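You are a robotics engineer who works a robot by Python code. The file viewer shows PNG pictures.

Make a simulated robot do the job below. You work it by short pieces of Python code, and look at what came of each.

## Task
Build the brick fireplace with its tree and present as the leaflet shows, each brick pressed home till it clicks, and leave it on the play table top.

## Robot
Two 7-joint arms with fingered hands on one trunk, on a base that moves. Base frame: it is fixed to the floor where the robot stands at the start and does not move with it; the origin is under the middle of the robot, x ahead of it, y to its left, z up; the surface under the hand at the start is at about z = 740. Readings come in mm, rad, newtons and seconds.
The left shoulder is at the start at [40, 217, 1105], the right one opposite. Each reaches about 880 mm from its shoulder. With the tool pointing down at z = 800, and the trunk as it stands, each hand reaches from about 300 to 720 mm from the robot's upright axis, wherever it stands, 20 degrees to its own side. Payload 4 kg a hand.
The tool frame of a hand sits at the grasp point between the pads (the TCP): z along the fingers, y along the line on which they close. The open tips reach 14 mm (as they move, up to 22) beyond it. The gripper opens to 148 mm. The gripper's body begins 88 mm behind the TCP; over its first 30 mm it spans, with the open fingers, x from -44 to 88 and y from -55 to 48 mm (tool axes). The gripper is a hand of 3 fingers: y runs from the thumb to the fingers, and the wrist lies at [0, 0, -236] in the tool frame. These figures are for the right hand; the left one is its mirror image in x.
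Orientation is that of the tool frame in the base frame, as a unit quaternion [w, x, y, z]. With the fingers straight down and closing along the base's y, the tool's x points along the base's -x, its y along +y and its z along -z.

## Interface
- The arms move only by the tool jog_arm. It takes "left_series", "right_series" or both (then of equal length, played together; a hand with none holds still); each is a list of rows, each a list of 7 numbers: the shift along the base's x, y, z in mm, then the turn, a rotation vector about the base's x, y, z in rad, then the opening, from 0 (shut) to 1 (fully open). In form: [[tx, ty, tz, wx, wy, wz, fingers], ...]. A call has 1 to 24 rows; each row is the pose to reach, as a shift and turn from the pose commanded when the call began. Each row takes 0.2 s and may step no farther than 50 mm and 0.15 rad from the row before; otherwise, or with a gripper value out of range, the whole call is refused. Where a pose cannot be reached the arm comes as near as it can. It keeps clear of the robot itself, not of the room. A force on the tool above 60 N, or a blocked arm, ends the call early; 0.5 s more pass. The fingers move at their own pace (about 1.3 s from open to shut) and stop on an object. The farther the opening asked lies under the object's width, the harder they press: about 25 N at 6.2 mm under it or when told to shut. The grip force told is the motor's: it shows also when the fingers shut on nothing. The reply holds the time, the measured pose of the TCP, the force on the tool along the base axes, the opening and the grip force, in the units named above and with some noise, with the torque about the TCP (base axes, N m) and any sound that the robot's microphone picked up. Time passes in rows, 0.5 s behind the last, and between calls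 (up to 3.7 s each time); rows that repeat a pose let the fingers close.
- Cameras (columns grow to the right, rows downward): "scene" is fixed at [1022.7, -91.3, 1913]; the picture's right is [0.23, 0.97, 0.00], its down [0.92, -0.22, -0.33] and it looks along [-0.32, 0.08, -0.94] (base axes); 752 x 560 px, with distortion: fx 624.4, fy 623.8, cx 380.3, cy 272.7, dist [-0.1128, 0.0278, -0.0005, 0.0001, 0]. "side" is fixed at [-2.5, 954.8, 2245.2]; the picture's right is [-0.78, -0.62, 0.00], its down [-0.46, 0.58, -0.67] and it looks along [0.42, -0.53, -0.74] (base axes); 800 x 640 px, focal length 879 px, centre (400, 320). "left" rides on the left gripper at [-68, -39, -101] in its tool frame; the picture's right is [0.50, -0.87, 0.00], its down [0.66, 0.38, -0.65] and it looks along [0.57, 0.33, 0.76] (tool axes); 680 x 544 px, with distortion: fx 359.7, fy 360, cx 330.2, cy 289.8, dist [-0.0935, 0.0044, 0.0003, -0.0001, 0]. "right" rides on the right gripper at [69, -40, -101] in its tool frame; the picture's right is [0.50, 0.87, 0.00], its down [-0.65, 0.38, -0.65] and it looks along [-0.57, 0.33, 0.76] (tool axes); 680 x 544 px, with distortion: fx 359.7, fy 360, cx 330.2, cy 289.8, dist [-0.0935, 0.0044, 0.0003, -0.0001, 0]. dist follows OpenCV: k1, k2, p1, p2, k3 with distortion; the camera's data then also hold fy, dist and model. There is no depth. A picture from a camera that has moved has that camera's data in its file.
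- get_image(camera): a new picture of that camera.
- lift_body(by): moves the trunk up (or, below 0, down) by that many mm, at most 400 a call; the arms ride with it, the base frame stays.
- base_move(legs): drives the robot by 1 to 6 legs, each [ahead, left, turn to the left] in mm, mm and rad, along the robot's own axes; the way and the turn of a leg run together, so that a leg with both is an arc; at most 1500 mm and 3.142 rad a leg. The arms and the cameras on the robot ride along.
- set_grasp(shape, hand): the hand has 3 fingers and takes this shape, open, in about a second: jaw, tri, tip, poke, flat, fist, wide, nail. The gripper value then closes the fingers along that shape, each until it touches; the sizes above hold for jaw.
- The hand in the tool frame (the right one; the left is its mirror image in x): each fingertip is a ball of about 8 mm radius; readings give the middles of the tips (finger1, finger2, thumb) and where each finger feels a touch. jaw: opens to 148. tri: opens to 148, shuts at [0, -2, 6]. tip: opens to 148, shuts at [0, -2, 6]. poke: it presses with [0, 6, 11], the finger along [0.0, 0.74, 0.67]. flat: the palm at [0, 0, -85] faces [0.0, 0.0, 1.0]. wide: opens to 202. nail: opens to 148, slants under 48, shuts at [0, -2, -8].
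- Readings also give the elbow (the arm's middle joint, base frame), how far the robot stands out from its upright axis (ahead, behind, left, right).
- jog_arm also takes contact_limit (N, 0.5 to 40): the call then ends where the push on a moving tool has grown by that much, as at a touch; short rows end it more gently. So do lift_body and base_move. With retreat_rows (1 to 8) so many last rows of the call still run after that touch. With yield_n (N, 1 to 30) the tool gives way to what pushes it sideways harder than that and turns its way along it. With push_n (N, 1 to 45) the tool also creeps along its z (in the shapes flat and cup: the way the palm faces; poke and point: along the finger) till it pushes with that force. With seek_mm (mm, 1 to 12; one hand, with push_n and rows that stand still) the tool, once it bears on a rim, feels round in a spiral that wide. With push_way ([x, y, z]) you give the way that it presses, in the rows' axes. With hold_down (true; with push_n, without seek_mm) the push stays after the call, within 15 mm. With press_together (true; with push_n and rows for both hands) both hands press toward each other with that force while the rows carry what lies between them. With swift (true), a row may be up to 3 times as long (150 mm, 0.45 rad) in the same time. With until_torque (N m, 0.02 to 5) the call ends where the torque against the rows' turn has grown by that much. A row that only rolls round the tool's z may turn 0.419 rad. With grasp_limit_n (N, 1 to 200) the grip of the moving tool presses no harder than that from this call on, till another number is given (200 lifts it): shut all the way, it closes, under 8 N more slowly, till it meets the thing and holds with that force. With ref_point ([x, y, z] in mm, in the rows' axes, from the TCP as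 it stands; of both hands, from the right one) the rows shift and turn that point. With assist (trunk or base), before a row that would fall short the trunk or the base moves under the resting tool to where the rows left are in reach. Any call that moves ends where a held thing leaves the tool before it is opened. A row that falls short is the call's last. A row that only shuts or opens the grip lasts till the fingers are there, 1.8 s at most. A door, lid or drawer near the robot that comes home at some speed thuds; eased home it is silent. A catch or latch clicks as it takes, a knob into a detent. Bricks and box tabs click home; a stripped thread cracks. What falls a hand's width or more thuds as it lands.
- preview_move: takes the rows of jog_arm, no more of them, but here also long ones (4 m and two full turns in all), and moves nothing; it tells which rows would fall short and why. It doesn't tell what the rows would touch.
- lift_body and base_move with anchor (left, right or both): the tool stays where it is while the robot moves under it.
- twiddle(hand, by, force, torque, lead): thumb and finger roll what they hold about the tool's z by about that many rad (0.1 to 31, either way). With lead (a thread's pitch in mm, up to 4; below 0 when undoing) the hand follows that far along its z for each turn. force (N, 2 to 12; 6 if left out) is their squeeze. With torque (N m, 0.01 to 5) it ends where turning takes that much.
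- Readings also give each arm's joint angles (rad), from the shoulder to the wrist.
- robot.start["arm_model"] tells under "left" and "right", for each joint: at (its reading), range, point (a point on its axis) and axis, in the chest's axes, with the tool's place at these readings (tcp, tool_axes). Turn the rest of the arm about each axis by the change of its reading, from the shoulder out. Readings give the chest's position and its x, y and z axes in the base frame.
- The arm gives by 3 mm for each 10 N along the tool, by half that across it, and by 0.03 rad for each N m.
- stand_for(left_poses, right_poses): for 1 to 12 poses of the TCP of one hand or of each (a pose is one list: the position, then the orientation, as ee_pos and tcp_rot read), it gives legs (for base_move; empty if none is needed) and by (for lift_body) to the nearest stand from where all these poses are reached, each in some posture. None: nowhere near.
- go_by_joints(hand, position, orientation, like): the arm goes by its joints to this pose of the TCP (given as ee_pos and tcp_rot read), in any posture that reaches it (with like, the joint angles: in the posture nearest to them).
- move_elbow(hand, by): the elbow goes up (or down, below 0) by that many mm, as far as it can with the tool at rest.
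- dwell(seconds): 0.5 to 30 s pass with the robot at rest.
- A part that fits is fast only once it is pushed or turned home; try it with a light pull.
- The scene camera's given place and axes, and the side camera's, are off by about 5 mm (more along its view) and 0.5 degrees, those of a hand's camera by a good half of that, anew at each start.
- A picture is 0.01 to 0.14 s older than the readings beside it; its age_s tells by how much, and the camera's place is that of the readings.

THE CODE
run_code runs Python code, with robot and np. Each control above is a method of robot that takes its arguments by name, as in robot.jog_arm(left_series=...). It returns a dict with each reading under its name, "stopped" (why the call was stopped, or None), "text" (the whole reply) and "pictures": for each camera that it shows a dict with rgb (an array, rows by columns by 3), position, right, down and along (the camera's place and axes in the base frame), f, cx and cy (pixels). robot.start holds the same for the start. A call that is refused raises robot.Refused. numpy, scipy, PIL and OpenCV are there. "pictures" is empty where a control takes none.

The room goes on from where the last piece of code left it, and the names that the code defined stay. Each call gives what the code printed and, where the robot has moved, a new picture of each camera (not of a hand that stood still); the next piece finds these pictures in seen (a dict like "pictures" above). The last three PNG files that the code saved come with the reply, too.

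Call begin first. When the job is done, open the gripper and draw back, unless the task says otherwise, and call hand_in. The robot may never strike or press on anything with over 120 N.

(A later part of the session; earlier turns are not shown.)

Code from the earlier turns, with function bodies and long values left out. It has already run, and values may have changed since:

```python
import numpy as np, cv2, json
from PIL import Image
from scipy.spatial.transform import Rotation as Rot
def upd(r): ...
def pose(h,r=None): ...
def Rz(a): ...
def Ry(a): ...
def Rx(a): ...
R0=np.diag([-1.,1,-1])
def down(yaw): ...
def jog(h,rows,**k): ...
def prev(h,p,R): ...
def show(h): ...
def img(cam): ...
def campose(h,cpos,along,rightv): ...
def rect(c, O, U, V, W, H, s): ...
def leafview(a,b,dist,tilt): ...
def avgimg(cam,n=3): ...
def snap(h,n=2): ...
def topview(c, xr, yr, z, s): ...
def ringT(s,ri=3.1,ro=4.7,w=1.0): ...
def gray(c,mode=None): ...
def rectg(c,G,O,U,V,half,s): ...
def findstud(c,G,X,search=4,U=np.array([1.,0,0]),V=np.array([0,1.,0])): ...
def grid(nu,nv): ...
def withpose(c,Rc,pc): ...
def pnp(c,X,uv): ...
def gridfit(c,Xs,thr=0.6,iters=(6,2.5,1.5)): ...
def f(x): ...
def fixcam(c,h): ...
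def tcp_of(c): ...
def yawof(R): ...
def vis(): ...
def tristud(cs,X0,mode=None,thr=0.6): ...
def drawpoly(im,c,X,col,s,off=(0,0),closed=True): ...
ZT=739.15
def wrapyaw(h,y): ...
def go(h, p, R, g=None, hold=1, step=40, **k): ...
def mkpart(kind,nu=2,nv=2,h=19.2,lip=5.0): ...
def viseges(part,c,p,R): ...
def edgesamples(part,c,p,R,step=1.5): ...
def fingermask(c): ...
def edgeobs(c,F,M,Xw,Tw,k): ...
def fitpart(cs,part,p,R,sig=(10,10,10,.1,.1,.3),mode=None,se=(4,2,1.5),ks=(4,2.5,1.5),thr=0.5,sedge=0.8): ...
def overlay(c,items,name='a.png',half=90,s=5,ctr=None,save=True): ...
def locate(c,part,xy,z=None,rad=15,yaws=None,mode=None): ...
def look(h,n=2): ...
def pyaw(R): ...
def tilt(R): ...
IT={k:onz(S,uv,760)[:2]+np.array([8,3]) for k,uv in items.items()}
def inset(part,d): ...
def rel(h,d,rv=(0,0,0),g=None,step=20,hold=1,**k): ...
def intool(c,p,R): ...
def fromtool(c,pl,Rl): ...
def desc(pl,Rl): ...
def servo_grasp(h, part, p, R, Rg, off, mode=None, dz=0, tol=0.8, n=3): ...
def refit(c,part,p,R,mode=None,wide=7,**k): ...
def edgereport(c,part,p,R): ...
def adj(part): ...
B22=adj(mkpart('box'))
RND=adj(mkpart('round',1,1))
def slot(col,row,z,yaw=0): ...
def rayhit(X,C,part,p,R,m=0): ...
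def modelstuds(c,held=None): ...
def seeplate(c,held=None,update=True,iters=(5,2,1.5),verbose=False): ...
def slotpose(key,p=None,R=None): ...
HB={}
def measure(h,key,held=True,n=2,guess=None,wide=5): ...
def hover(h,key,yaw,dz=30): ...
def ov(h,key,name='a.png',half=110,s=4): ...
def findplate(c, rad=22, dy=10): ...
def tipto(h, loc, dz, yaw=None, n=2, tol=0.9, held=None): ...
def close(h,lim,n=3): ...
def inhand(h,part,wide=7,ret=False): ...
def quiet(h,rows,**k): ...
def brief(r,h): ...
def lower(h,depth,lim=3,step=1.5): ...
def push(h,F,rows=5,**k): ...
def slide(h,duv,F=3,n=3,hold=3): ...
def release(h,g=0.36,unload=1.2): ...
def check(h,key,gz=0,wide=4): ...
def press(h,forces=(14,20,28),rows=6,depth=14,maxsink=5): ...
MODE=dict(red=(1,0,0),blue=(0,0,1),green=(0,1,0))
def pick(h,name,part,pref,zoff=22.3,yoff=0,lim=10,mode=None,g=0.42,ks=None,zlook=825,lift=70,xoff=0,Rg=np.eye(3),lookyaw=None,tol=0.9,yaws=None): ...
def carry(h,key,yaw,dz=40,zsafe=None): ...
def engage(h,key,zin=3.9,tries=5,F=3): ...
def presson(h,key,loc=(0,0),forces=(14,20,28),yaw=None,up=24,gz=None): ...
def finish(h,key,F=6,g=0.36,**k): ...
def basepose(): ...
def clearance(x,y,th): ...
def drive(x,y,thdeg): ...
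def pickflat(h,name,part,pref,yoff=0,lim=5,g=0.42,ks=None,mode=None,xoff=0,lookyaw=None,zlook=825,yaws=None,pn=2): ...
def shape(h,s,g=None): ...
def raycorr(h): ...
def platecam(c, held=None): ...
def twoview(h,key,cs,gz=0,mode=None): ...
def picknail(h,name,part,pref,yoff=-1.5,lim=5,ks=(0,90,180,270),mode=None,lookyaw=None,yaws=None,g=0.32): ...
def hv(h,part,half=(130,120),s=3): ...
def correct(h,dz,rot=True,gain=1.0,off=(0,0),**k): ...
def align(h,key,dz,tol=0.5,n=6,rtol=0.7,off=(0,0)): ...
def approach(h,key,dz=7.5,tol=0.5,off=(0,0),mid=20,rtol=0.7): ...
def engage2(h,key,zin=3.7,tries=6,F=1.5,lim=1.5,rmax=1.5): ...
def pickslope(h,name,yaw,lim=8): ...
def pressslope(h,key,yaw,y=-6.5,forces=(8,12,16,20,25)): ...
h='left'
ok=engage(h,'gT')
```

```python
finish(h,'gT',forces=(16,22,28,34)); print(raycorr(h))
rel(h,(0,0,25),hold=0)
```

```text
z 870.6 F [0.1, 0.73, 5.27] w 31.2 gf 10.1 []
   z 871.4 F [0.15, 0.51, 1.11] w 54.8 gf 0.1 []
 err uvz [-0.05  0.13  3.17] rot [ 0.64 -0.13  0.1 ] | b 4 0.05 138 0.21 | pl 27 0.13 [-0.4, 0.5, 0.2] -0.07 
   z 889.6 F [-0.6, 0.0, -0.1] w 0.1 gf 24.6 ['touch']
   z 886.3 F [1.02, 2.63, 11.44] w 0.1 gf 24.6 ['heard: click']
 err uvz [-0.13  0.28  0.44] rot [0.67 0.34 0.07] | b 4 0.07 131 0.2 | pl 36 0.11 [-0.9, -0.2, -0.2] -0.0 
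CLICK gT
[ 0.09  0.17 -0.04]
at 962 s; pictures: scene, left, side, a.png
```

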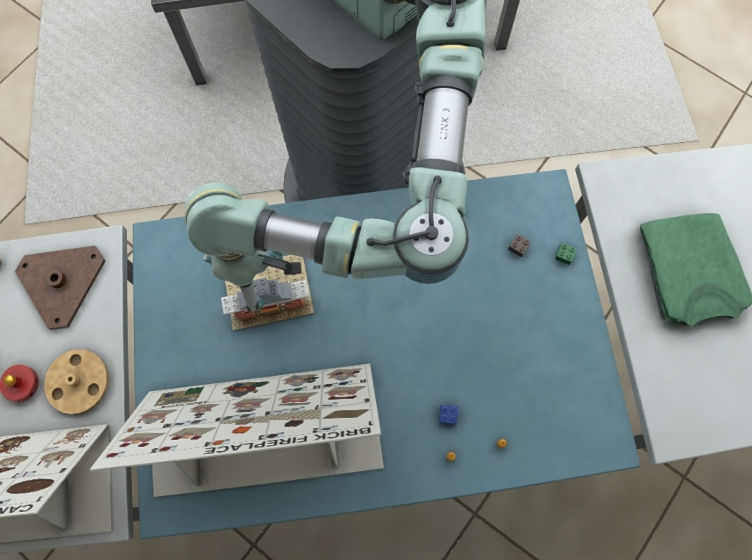

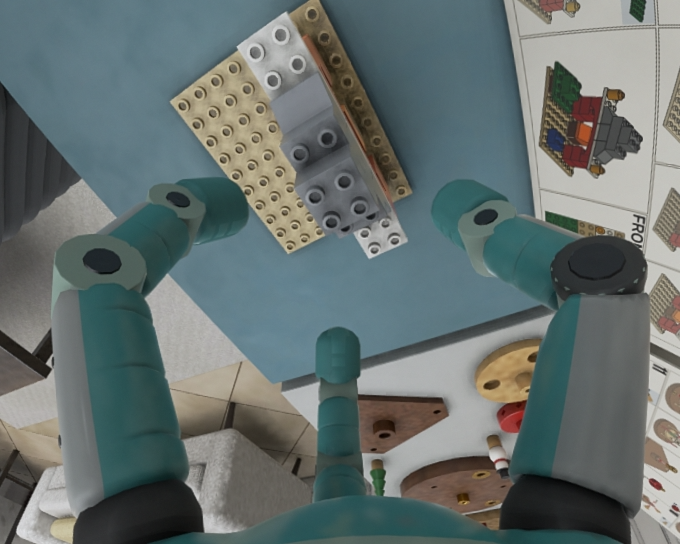

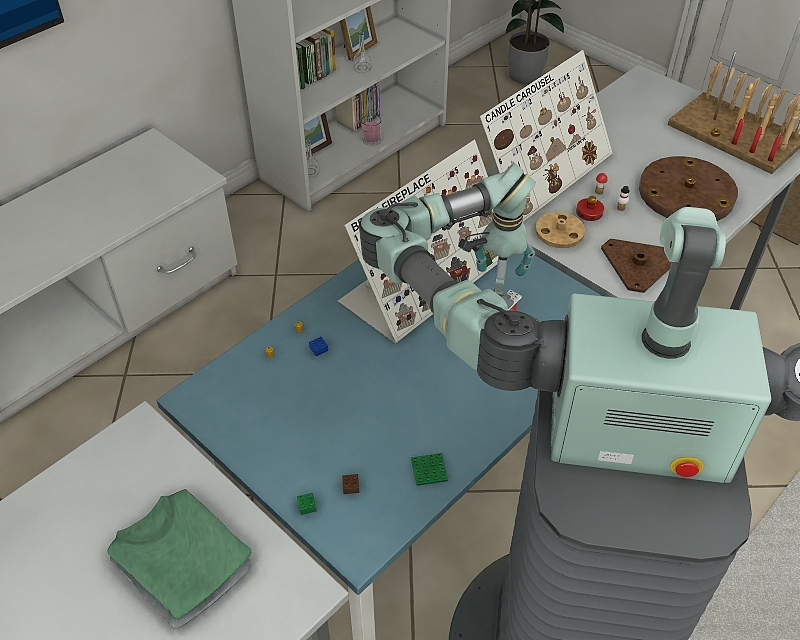

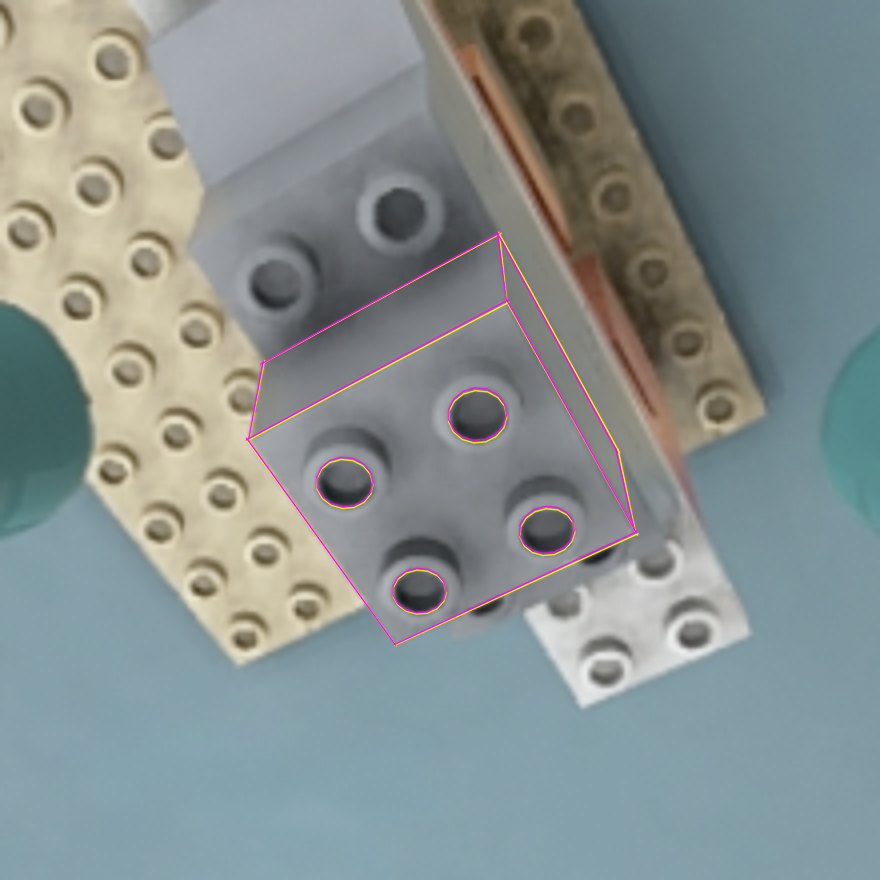

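```python
go(h,[690,60,1000],down(90),g=0.5)
r=upd(robot.lift_body(by=-110)); print(r['stopped'],pose(h)[0],r['chest position'])
for nm in ['c1','c2']:
    for yw in (0,60,90,120,150):
        print(nm,yw,prev(h,[IT[nm][0]+4,IT[nm][1]+1,800],down(yw)).split('\n')[0][:260])
```

```text
None [693.6  61.6 892.6] [199.2, 93.2, 1103.7]
c1 0 every row is in reach
c1 60 every row is in reach
c1 90 every row is in reach
c1 120 every row is in reach
c1 150 every row is in reach
c2 0 every row is in reach
c2 60 every row is in reach
c2 90 every row is in reach
c2 120 every row is in reach
c2 150 every row is in reach
at 966 s; pictures: scene, right, left, side
```

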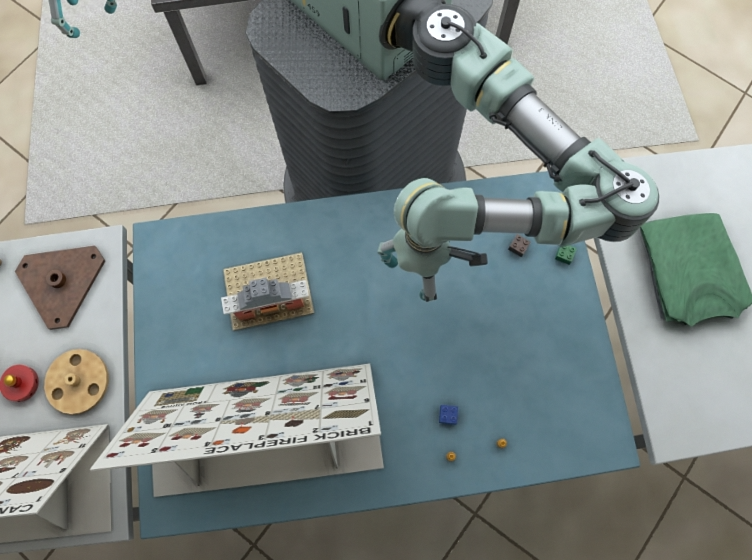

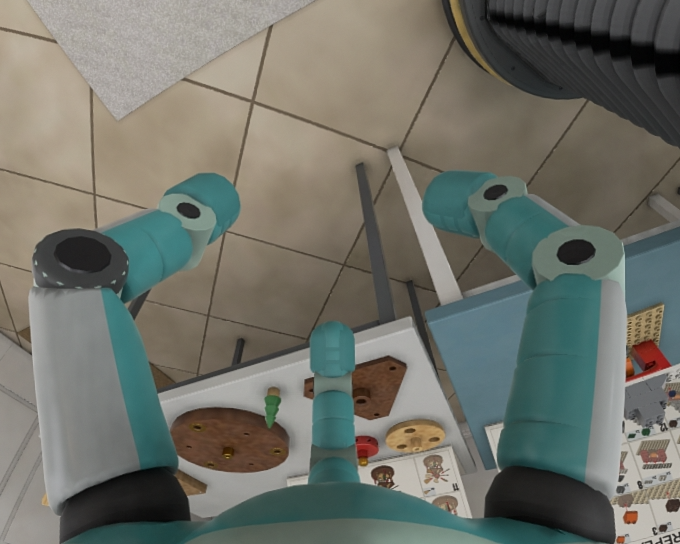

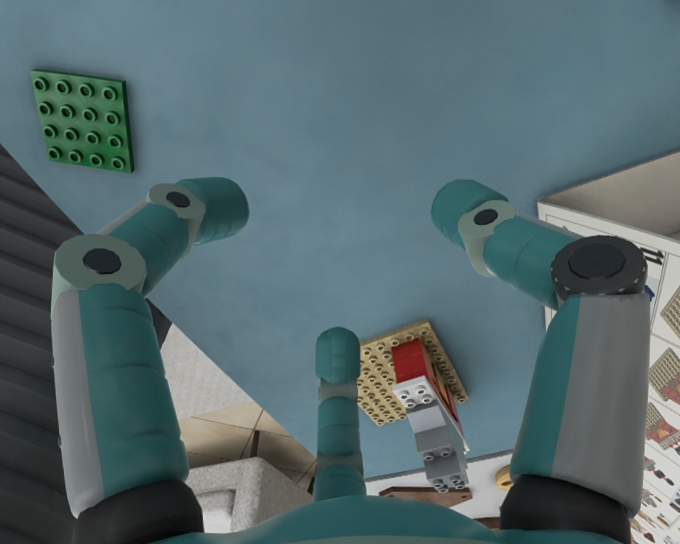

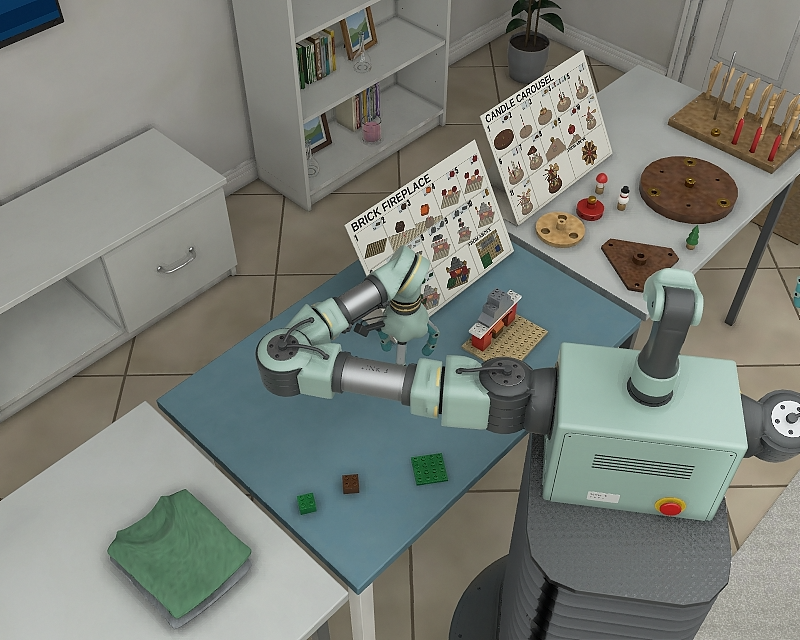

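```python
IT['c1']=[1010.5,144.4]; IT['c2']=[1010.5,48.6]
go(h,[860,140,870],down(90),g=0.5,hold=0); go(h,[*IT['c1'],800],down(90))
cA=look(h,3); show(h)
go(h,[*IT['c1'],800],down(170)); cB=look(h,3)
p0=np.array([*IT['c1'],ZT])
ims=[overlay(c,[(RND,p0,np.eye(3))],half=50,s=7,save=False) for c in (cA,cB)]
Image.fromarray(np.hstack(ims)).save('a.png')
```

```text
left pos [1008.2  146.   799.2] yaw 90.00 z [0.003, 0.006, -1.0] F [-0.9, -0.2, 0.1] T [0.01, -0.02, 0.01] w 73.5 gf 0.1 J [1.335, 1.401, -1.51, 0.918, -2.012, 1.676, 0.054]
at 972 s; pictures: scene, left, side, a.png
```

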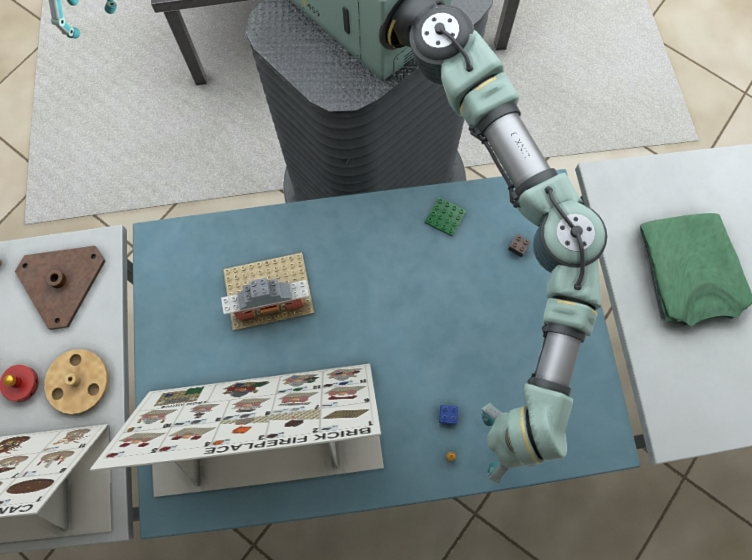

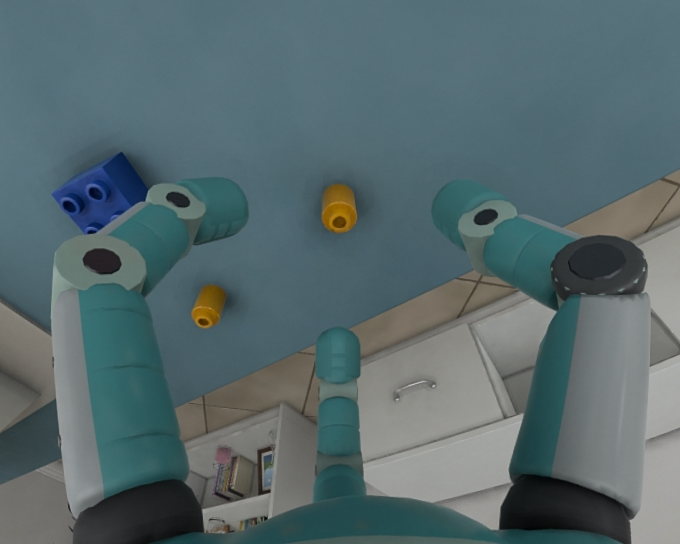

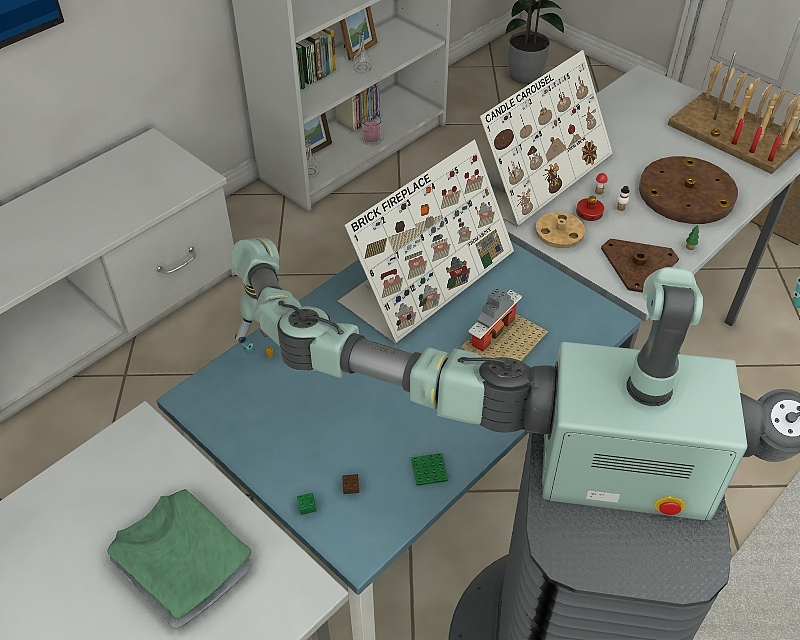

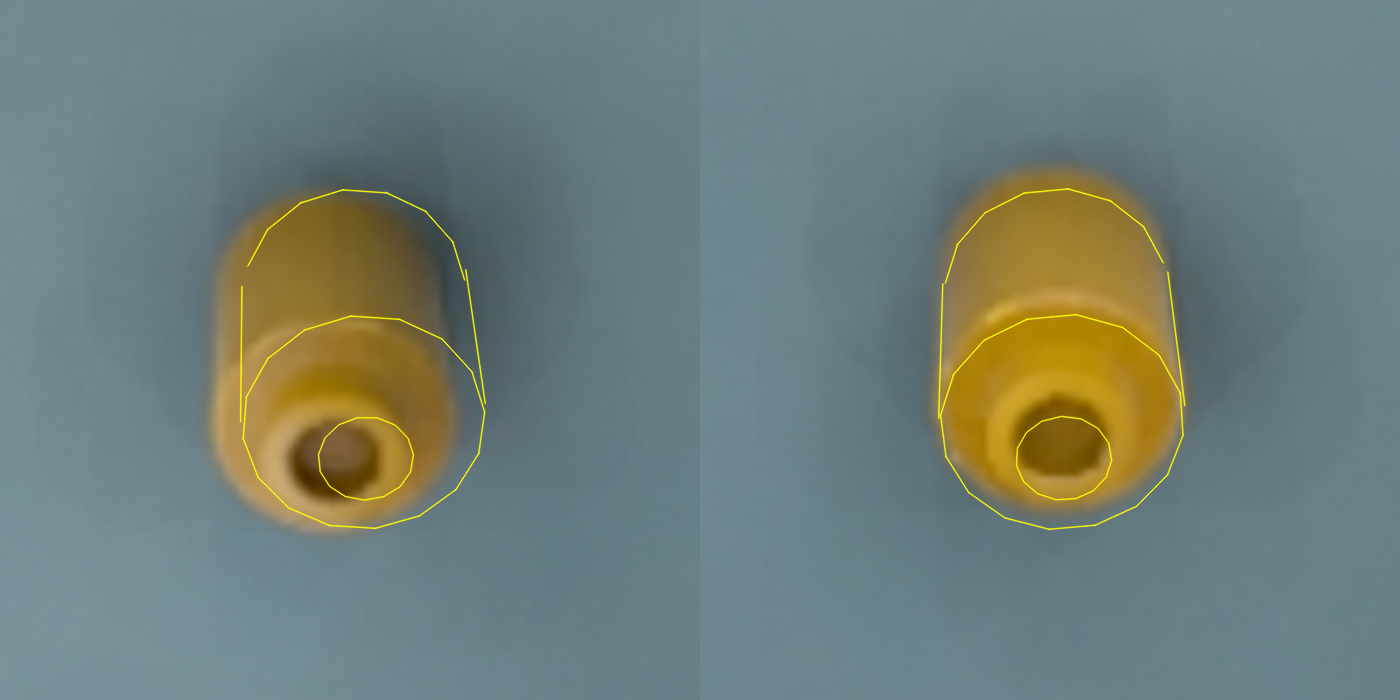

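```python
SG=(10,10,5,.002,.002,.001)
for cs in (cA,cB,[cA,cB]):
    p,R,info=refit(cs,RND,p0,np.eye(3),mode=MODE['red'],wide=5,sig=SG if isinstance(cs,list) else (10,10,.1,.002,.002,.001)); print(p,info)
ims=[overlay(c,[(RND,p,R)],half=50,s=7,save=False) for c in (cA,cB)]
Image.fromarray(np.hstack(ims)).save('a.png'); pc1=p
```

```text
[1008.68  145.21  739.15] {'ns': 1, 'srms': 0.04, 'ne': 42, 'emed': 0.28, 'q': 0.74}
[1009.16  145.24  739.14] {'ns': 1, 'srms': 0.0, 'ne': 42, 'emed': 0.33, 'q': 0.76}
[1008.85  145.49  739.79] {'ns': 2, 'srms': 0.07, 'ne': 84, 'emed': 0.37, 'q': 0.75}
at 972 s; pictures: a.png
```

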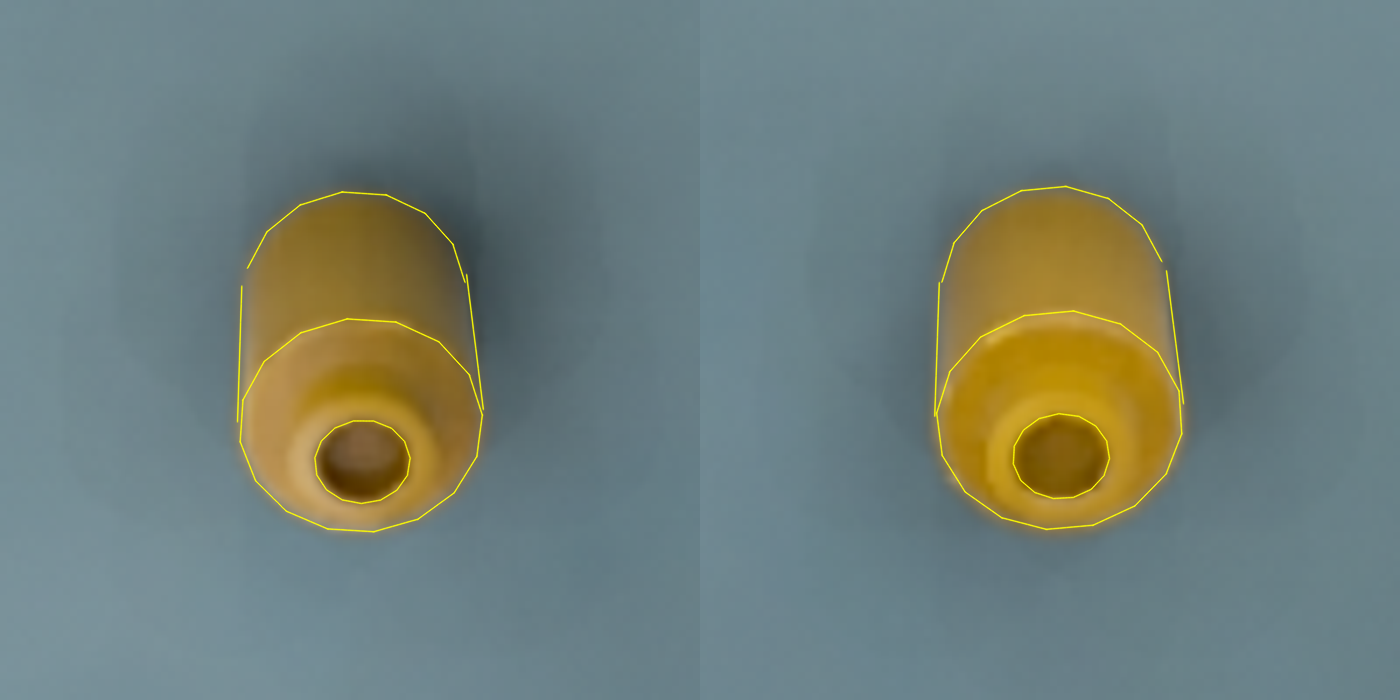

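```python
def circ(r,h):
    T=np.array(r[h+'_fingertips'])[:,:2]; A=2*(T[1:]-T[0]); b=(T[1:]**2).sum(1)-(T[0]**2).sum(); c=np.linalg.solve(A,b); return c,np.linalg.norm(T[0]-c)
def pickround(h,p,yaw,zoff=23,lim=7):
    md=MODE['red']; go(h,p+[0,0,zoff+22],down(yaw),g=0.3)
    for i,dz in enumerate((4,0,0,0,0,0)):
        c=look(h); p,R,info=refit(c,RND,np.r_[p[:2],ZT+.3],np.eye(3),mode=md,wide=4,sig=(10,10,.1,.002,.002,.001))
        pt,Rt=tcp_of(c); d=p+[0,0,zoff+dz]-pt; rv=Rot.from_matrix(down(yaw)@Rt.T).as_rotvec(); print('  servo',d,np.degrees(rv),info)
        if (i and np.hypot(*d[:2])<0.55 and abs(d[2])<0.8 and np.linalg.norm(rv)<.01) or i==5: break
        rel(h,d,rv)
    pl,Rl=intool(c,p,R); print('  before',desc(pl,Rl)); HB[h]=dict(pl=pl,Rl=Rl,mode=md,kw=dict(sig=(3,3,3,.03,.03,.001)))
    r=close(h,lim,n=5); print('  centre',circ(r,h)); inhand(h,RND,wide=3); return r
r=pickround(h,pc1,100); hv(h,RND,half=(70,70),s=6)
```

```text
servo [ -0.74   0.93 -18.17] [ 0.42 -0.14  0.31] {'ns': 1, 'srms': 0.03, 'ne': 42, 'emed': 0.23, 'q': 0.76}
  servo [-0.28 -0.15 -3.91] [-0.07 -0.19 -0.23] {'ns': 1, 'srms': 0.03, 'ne': 41, 'emed': 0.23, 'q': 0.74}
  servo [0.65 1.05 0.42] [0.01 0.24 0.42] {'ns': 1, 'srms': 0.01, 'ne': 41, 'emed': 0.33, 'q': 0.72}
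  servo [-0.58 -0.79 -0.89] [ 0.03  0.18 -0.21] {'ns': 1, 'srms': 0.02, 'ne': 41, 'emed': 0.29, 'q': 0.71}
  servo [ 0.89 -0.62  0.4 ] [-0.1  -0.42 -0.24] {'ns': 1, 'srms': 0.03, 'ne': 41, 'emed': 0.33, 'q': 0.73}
  servo [ 0.11  0.01 -0.44] [-0.07 -0.08  0.33] {'ns': 1, 'srms': 0.03, 'ne': 40, 'emed': 0.29, 'q': 0.74}
  before in tool [ 0.04 -0.14 23.44] yaw -9.7 tilt [0.12 0.1 ]
   closed w 11.8 gf 7.0 F [-0.05, 0.1, 0.2] tips [[-13.1, 7.5, 5.6], [12.5, 7.5, 5.0], [-0.5, -10.6, 5.2]] touch [[-6.7, 4.4, 5.8], [7.2, 4.3, 5.0], [0.2, -4.8, 5.4]]
  centre (array([-0.3 ,  2.97]), np.float64(13.57633511000217))
   in tool [-0.73  1.43 21.47] yaw -9.7 tilt [0.87 0.81] {'ns': 1, 'srms': 0.01, 'ne': 9, 'emed': 0.17, 'q': 0.72}
at 980 s; pictures: scene, left, side, a.png
```

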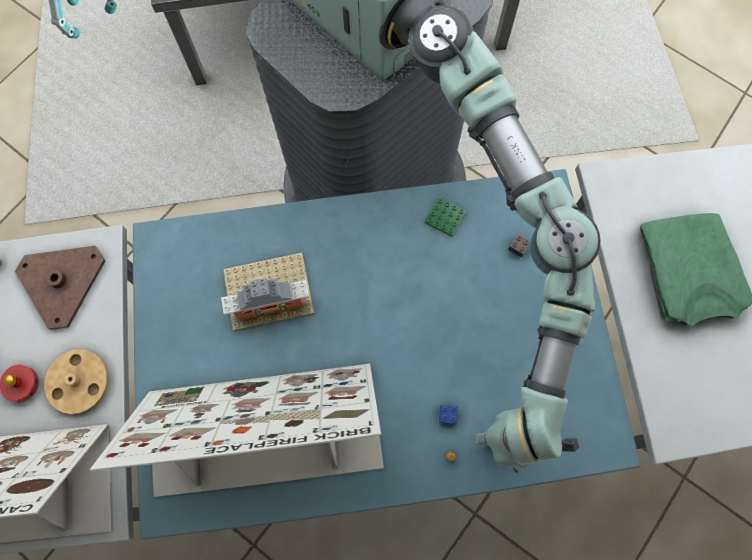

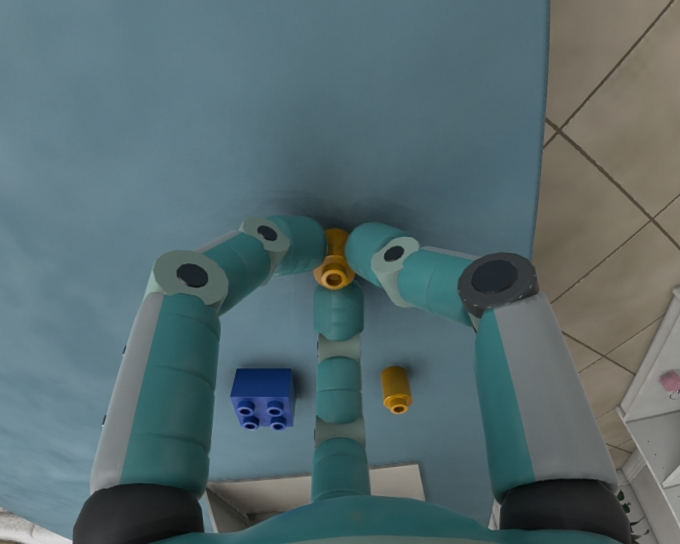

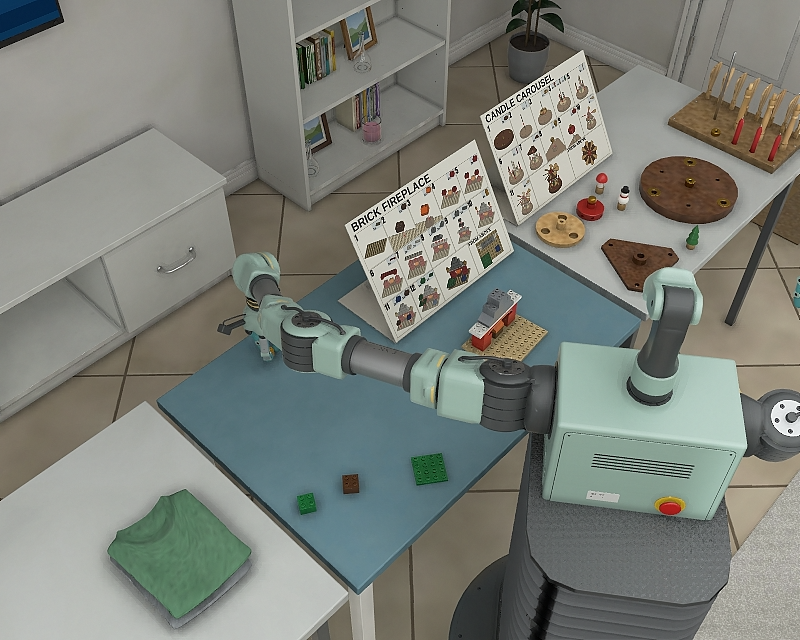

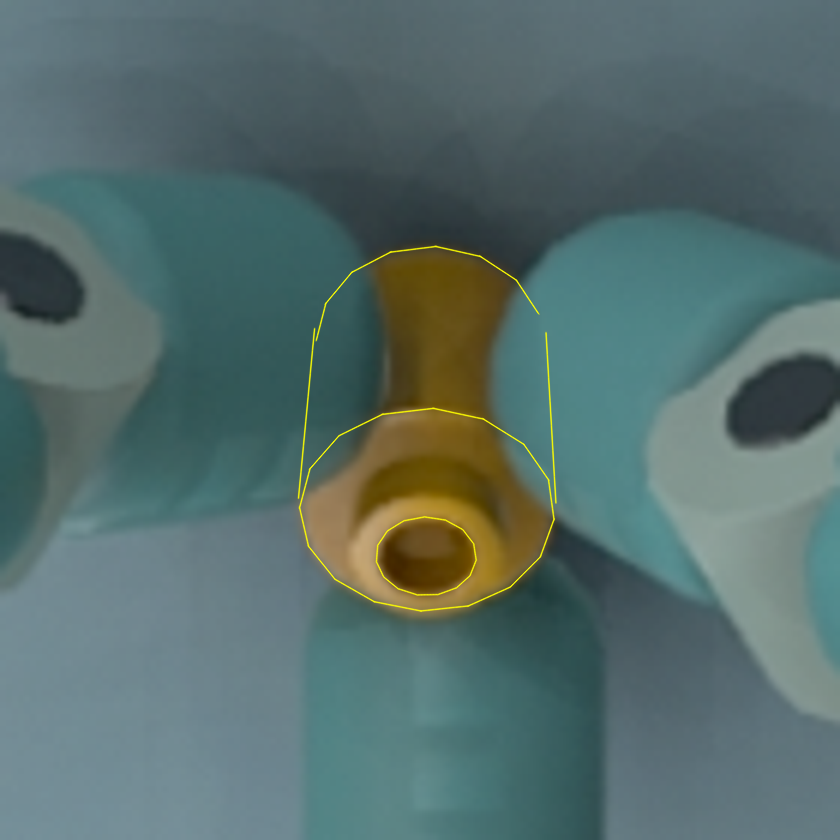

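```python
rel(h,(0,0,12),step=6,hold=0); r=rel(h,(0,0,70),step=25,hold=3)
print(r[h+'_fingertips'],r.get(h+'_touch'),r[h+'_grip_width'],r[h+'_grip_force'],circ(r,h))
def tcirc(r,h):
    T=np.array(r[h+'_touch'],float)[:,:2]; A=2*(T[1:]-T[0]); b=(T[1:]**2).sum(1)-(T[0]**2).sum(); c=np.linalg.solve(A,b); return c,np.linalg.norm(T[0]-c)
print(tcirc(r,h))
c=look(h,4); hb=HB[h]
for z in (22,22.5,23,23.5):
    pl0=np.array([0.1,2.0,z]); p,R=fromtool(c,pl0,R0.T@np.eye(3) if False else hb['Rl']); R=Rz(pyaw(R))
    p,R,info=refit(c,RND,p,R,mode=hb['mode'],wide=3,sig=(3,3,.02,.03,.03,.001)); print(z,desc(*intool(c,p,R)),info)
```

```text
[[-13.1, 7.5, 5.6], [12.1, 7.4, 4.6], [-0.5, -10.6, 5.2]] [[-6.8, 5.1, 5.7], [7.0, 4.9, 4.8], [0.0, -5.0, 4.8]] 11.9 6.5 (array([-0.52,  2.82]), np.float64(13.422865744461907))
(array([0.06, 2.38]), np.float64(7.381140331311048))
22 in tool [-0.35  1.81 22.  ] yaw -9.6 tilt [0.86 0.43] {'ns': 1, 'srms': 0.01, 'ne': 9, 'emed': 0.22, 'q': 0.76}
22.5 in tool [-0.08  1.94 22.5 ] yaw -9.6 tilt [0.64 0.6 ] {'ns': 1, 'srms': 0.01, 'ne': 9, 'emed': 0.28, 'q': 0.77}
23 in tool [ 0.11  2.09 23.  ] yaw -9.7 tilt [0.26 0.7 ] {'ns': 1, 'srms': 0.01, 'ne': 9, 'emed': 0.41, 'q': 0.78}
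23.5 in tool [ 0.32  2.26 23.5 ] yaw -9.7 tilt [-0.09  0.78] {'ns': 1, 'srms': 0.01, 'ne': 9, 'emed': 0.51, 'q': 0.79}
at 982 s; pictures: scene, left, side
```

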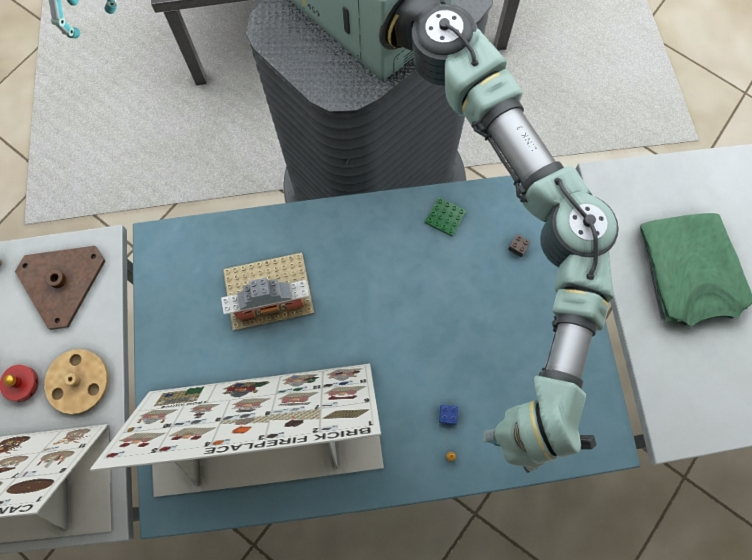

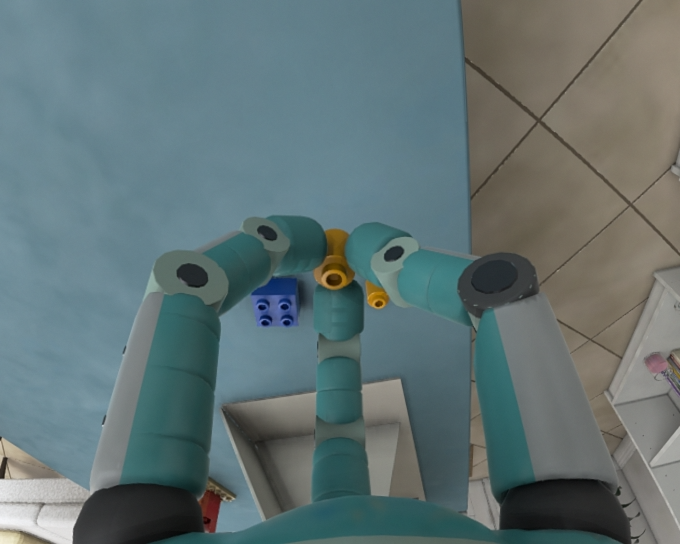

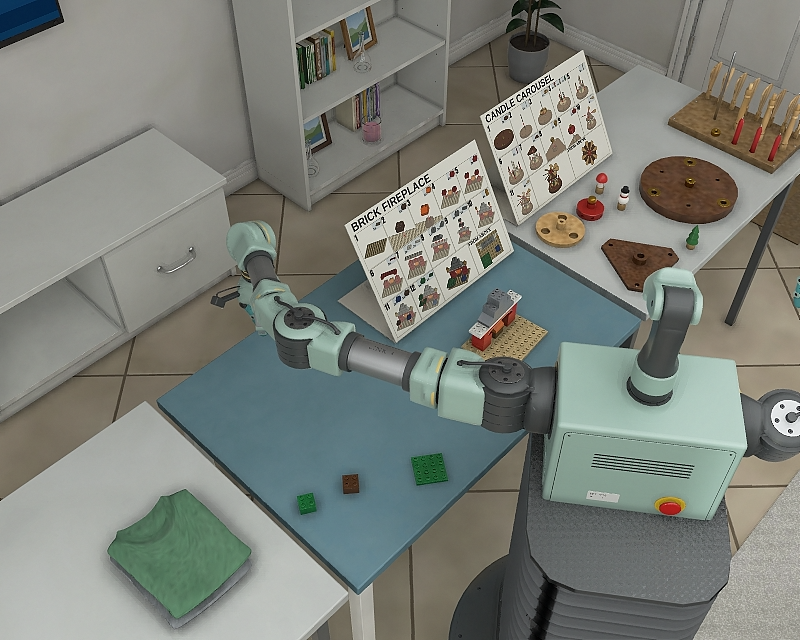

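```python
def setround(h,key,yaw,z):
    hb=HB[h]; c=look(h,4); pl0=hb['pl'].copy(); pl0[2]=z; p,R=fromtool(c,pl0,hb['Rl']); R=Rz(pyaw(R))
    p,R,info=refit(c,RND,p,R,mode=hb['mode'],wide=3,sig=(3,3,.02,.03,.03,.001)); pl,Rl=intool(c,p,R)
    ps,Rs=slotpose(key); a=pyaw(Rs)-pyaw(down(yaw)@Rl); hb['pl'],hb['Rl']=pl,Rl@Rz(a); hb['kw']=dict(sig=(3,3,.02,.008,.008,.001)); print(desc(hb['pl'],hb['Rl']),info)
setround(h,'cR',120,22.4)
go(h,[860,130,900],down(110),hold=0); go(h,[700,60,935],down(120),hold=0)
carry(h,'cR',120,dz=30,zsafe=935); e,er=measure(h,'cR',wide=3); ov(h,'cR',half=130,s=3)
```

```text
in tool [-0.07  1.83 22.4 ] yaw -30.5 tilt [0.85 0.76] {'ns': 1, 'srms': 0.01, 'ne': 10, 'emed': 0.16, 'q': 0.77}
 err uvz [ 1.02 -2.33 31.97] rot [-0.09  0.16  0.23] | b 1 0.02 9 0.48 | pl 24 0.08 [-0.1, 0.5, 0.1] -0.07 | in tool [ 0.3   1.89 22.39] yaw -30.5 tilt [0.74 0.83]
at 989 s; pictures: scene, left, side, a.png
```

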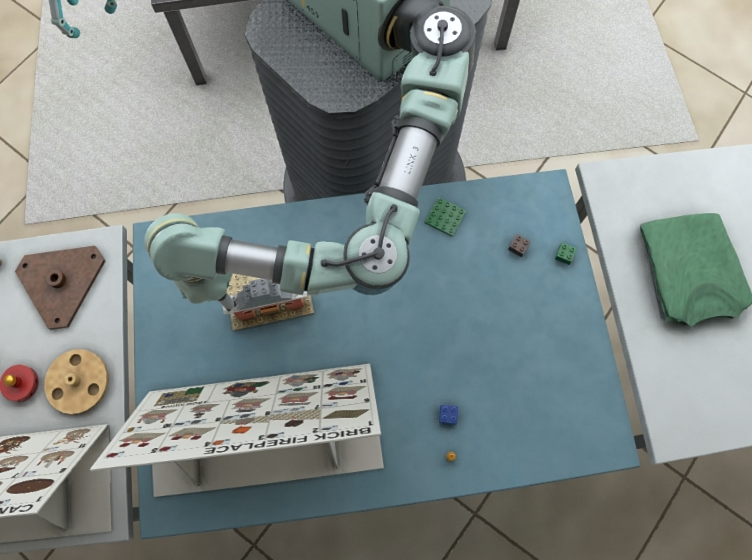

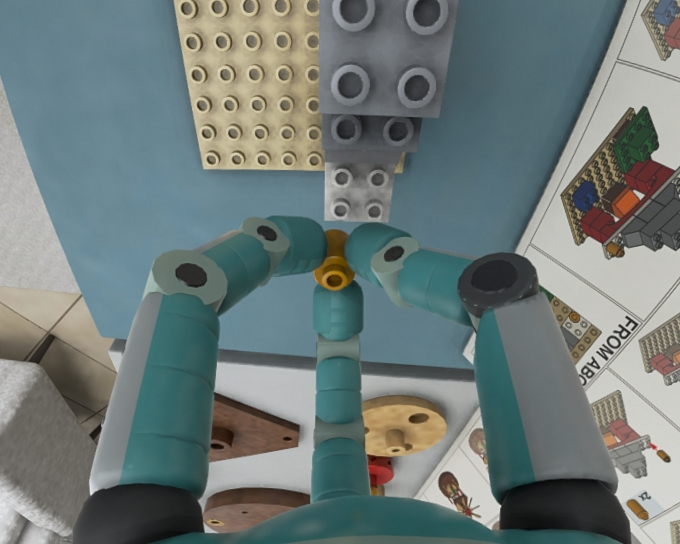

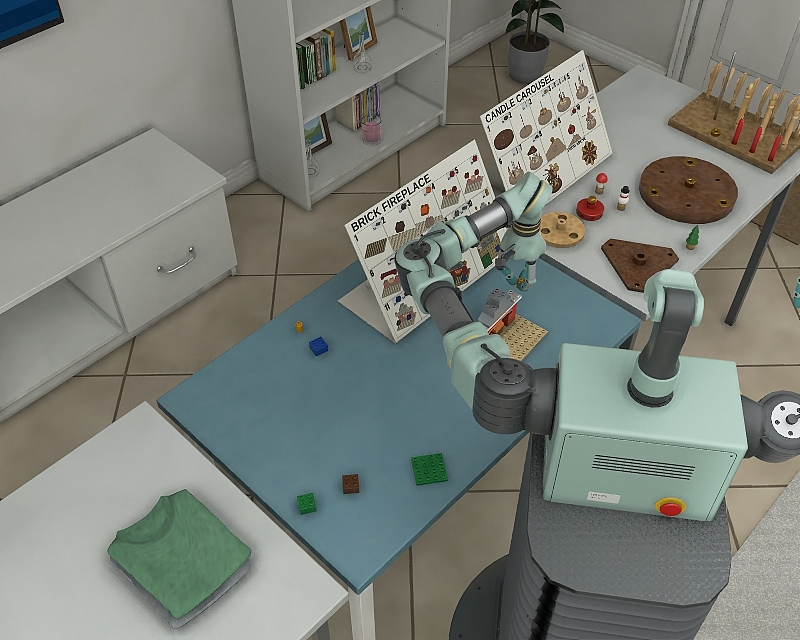

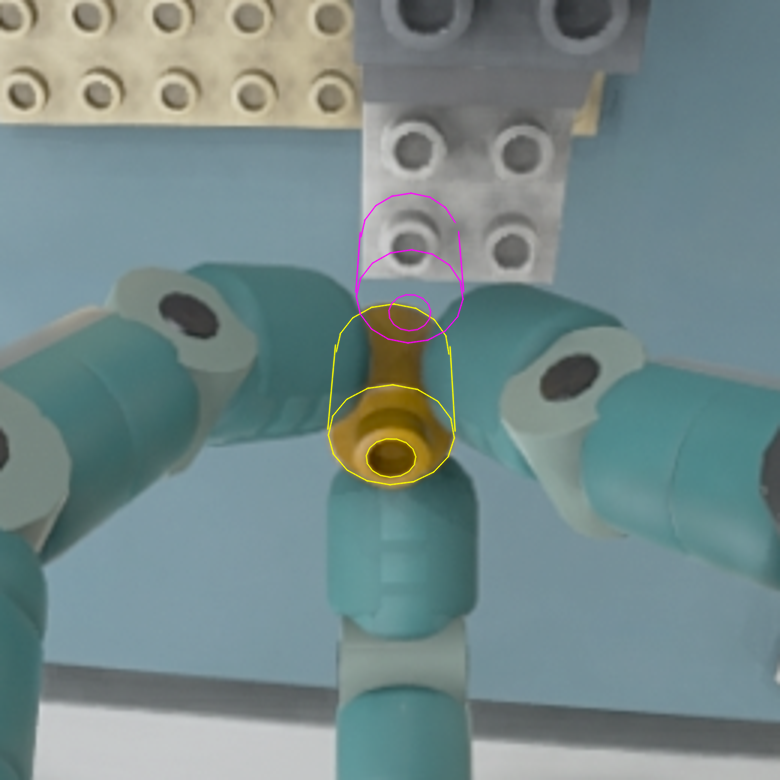

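```python
correct(h,18); e,er=align(h,'cR',7.5,tol=0.4,rtol=0.8)
lower(h,e[2]-1.5,1.5,0.9); e,er=measure(h,'cR',wide=3); ov(h,'cR',half=100,s=4)
```

```text
err uvz [ 0.01  0.87 17.83] rot [-0.1   0.23  0.25] | b 1 0.02 10 0.48 | pl 24 0.09 [-0.0, -1.0, -0.1] 0.05 | in tool [ 0.32  1.88 22.39] yaw -30.5 tilt [0.69 0.89]
 err uvz [-0.55 -0.39  7.56] rot [-0.09  0.25  0.24] | b 1 0.01 9 0.46 | pl 28 0.06 [0.4, 0.8, 0.3] -0.08 | in tool [ 0.3   1.88 22.39] yaw -30.5 tilt [0.65 0.91]
 err uvz [0.1  0.7  7.61] rot [-0.08  0.36  0.26] | b 1 0.01 9 0.35 | pl 25 0.07 [0.2, -0.7, -0.7] 0.07 | in tool [ 0.29  1.85 22.39] yaw -30.5 tilt [0.6  0.98]
 err uvz [0.61 0.79 6.95] rot [-0.03  0.45  0.23] | b 1 0.02 9 0.37 | pl 24 0.06 [0.1, 0.1, -0.7] -0.1 | in tool [ 0.24  1.81 22.39] yaw -30.5 tilt [0.52 1.06]
 err uvz [ 0.09 -0.57  7.75] rot [-0.02  0.57  0.24] | b 1 0.02 9 0.45 | pl 26 0.06 [-0.3, 0.8, 1.0] 0.08 | in tool [ 0.2   1.8  22.39] yaw -30.5 tilt [0.42 1.13]
 err uvz [-0.75  0.17  7.87] rot [ 0.27 -0.11 -0.24] | b 1 0.0 11 0.38 | pl 26 0.05 [0.6, -0.5, -0.1] -0.06 | in tool [ 0.11  1.3  22.39] yaw -30.5 tilt [0.53 1.05]
 err uvz [ 0.55 -0.1   7.31] rot [ 0.22 -0.39 -0.27] | b 1 0.01 12 0.44 | pl 24 0.08 [0.3, -0.3, 0.2] 0.09 | in tool [ 0.21  1.19 22.38] yaw -30.5 tilt [0.72 0.89]
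   z 836.7 F [0.7, -0.8, -0.5] w 10.9 gf 6.8 ['touch']
 err uvz [0.62 0.7  5.05] rot [ 0.2  -0.53 -0.27] | b 1 0.0 14 0.27 | pl 23 0.05 [-0.3, -0.3, -0.6] -0.07 | in tool [ 0.26  1.25 22.39] yaw -30.5 tilt [0.84 0.79]
at 995 s; pictures: scene, left, side, a.png
```

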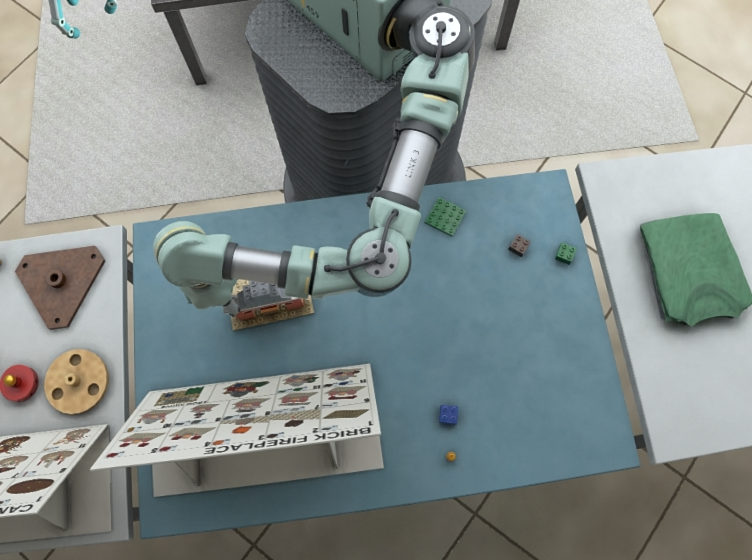

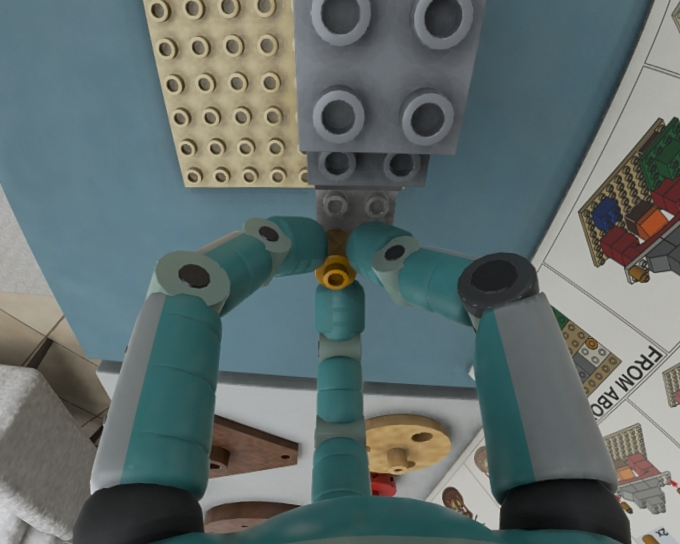

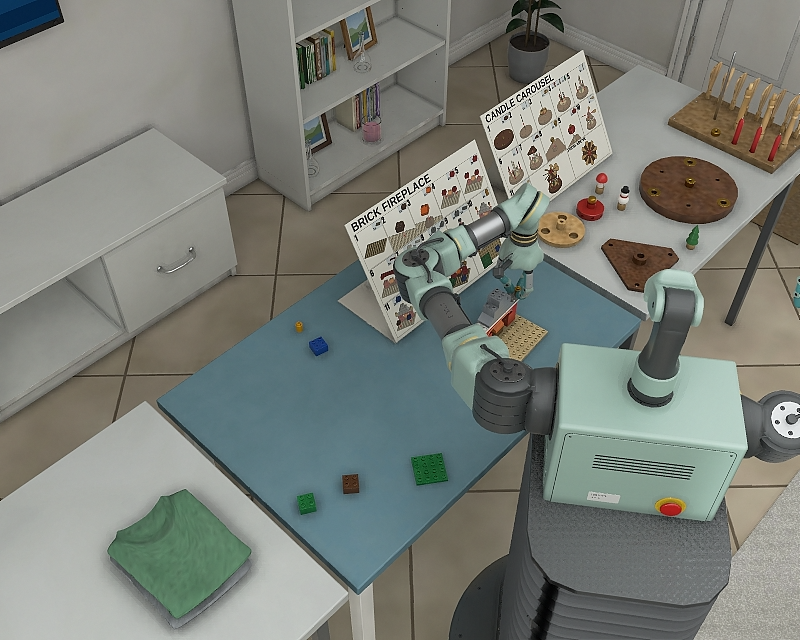

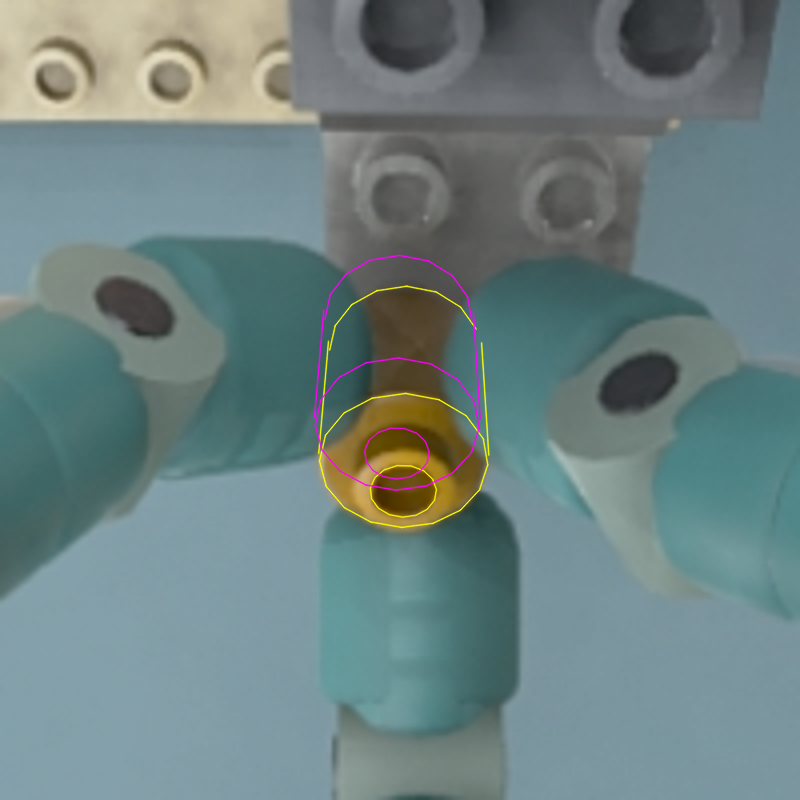

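```python
for i in range(4):
    e=HB[h]['e']
    if e[2]<3.7: break
    d=-e[:2]; nd=np.linalg.norm(d); slide(h,d/nd*(nd+0.35),1.5); e,er=measure(h,'cR',wide=3)
ov(h,'cR',half=100,s=4)
```

```text
z 836.4 F [0.33, -0.29, 1.33] w 12.0 gf 7.2 []
 err uvz [ 0.5  -0.51  4.46] rot [ 0.28 -0.74 -0.27] | b 1 0.01 12 0.5 | pl 25 0.06 [-0.9, 0.8, 0.3] 0.06 | in tool [ 0.55  1.63 22.39] yaw -30.5 tilt [1.03 0.75]
   z 835.2 F [-0.35, -0.43, 1.91] w 12.0 gf 7.0 []
 err uvz [0.11 0.44 4.35] rot [ 0.24 -0.64 -0.25] | b 1 0.01 11 0.38 | pl 27 0.07 [1.0, -0.2, -0.6] -0.06 | in tool [ 0.7   1.66 22.39] yaw -30.5 tilt [0.96 0.76]
   z 834.2 F [0.8, -0.1, 1.67] w 11.9 gf 6.9 []
 err uvz [-0.12  0.15  3.12] rot [ 0.28 -0.46 -0.22] | b 1 0.01 11 0.39 | pl 27 0.06 [-0.9, -0.2, -0.5] 0.06 | in tool [ 0.69  1.73 22.39] yaw -30.5 tilt [0.81 0.88]
at 999 s; pictures: scene, side, a.png
```

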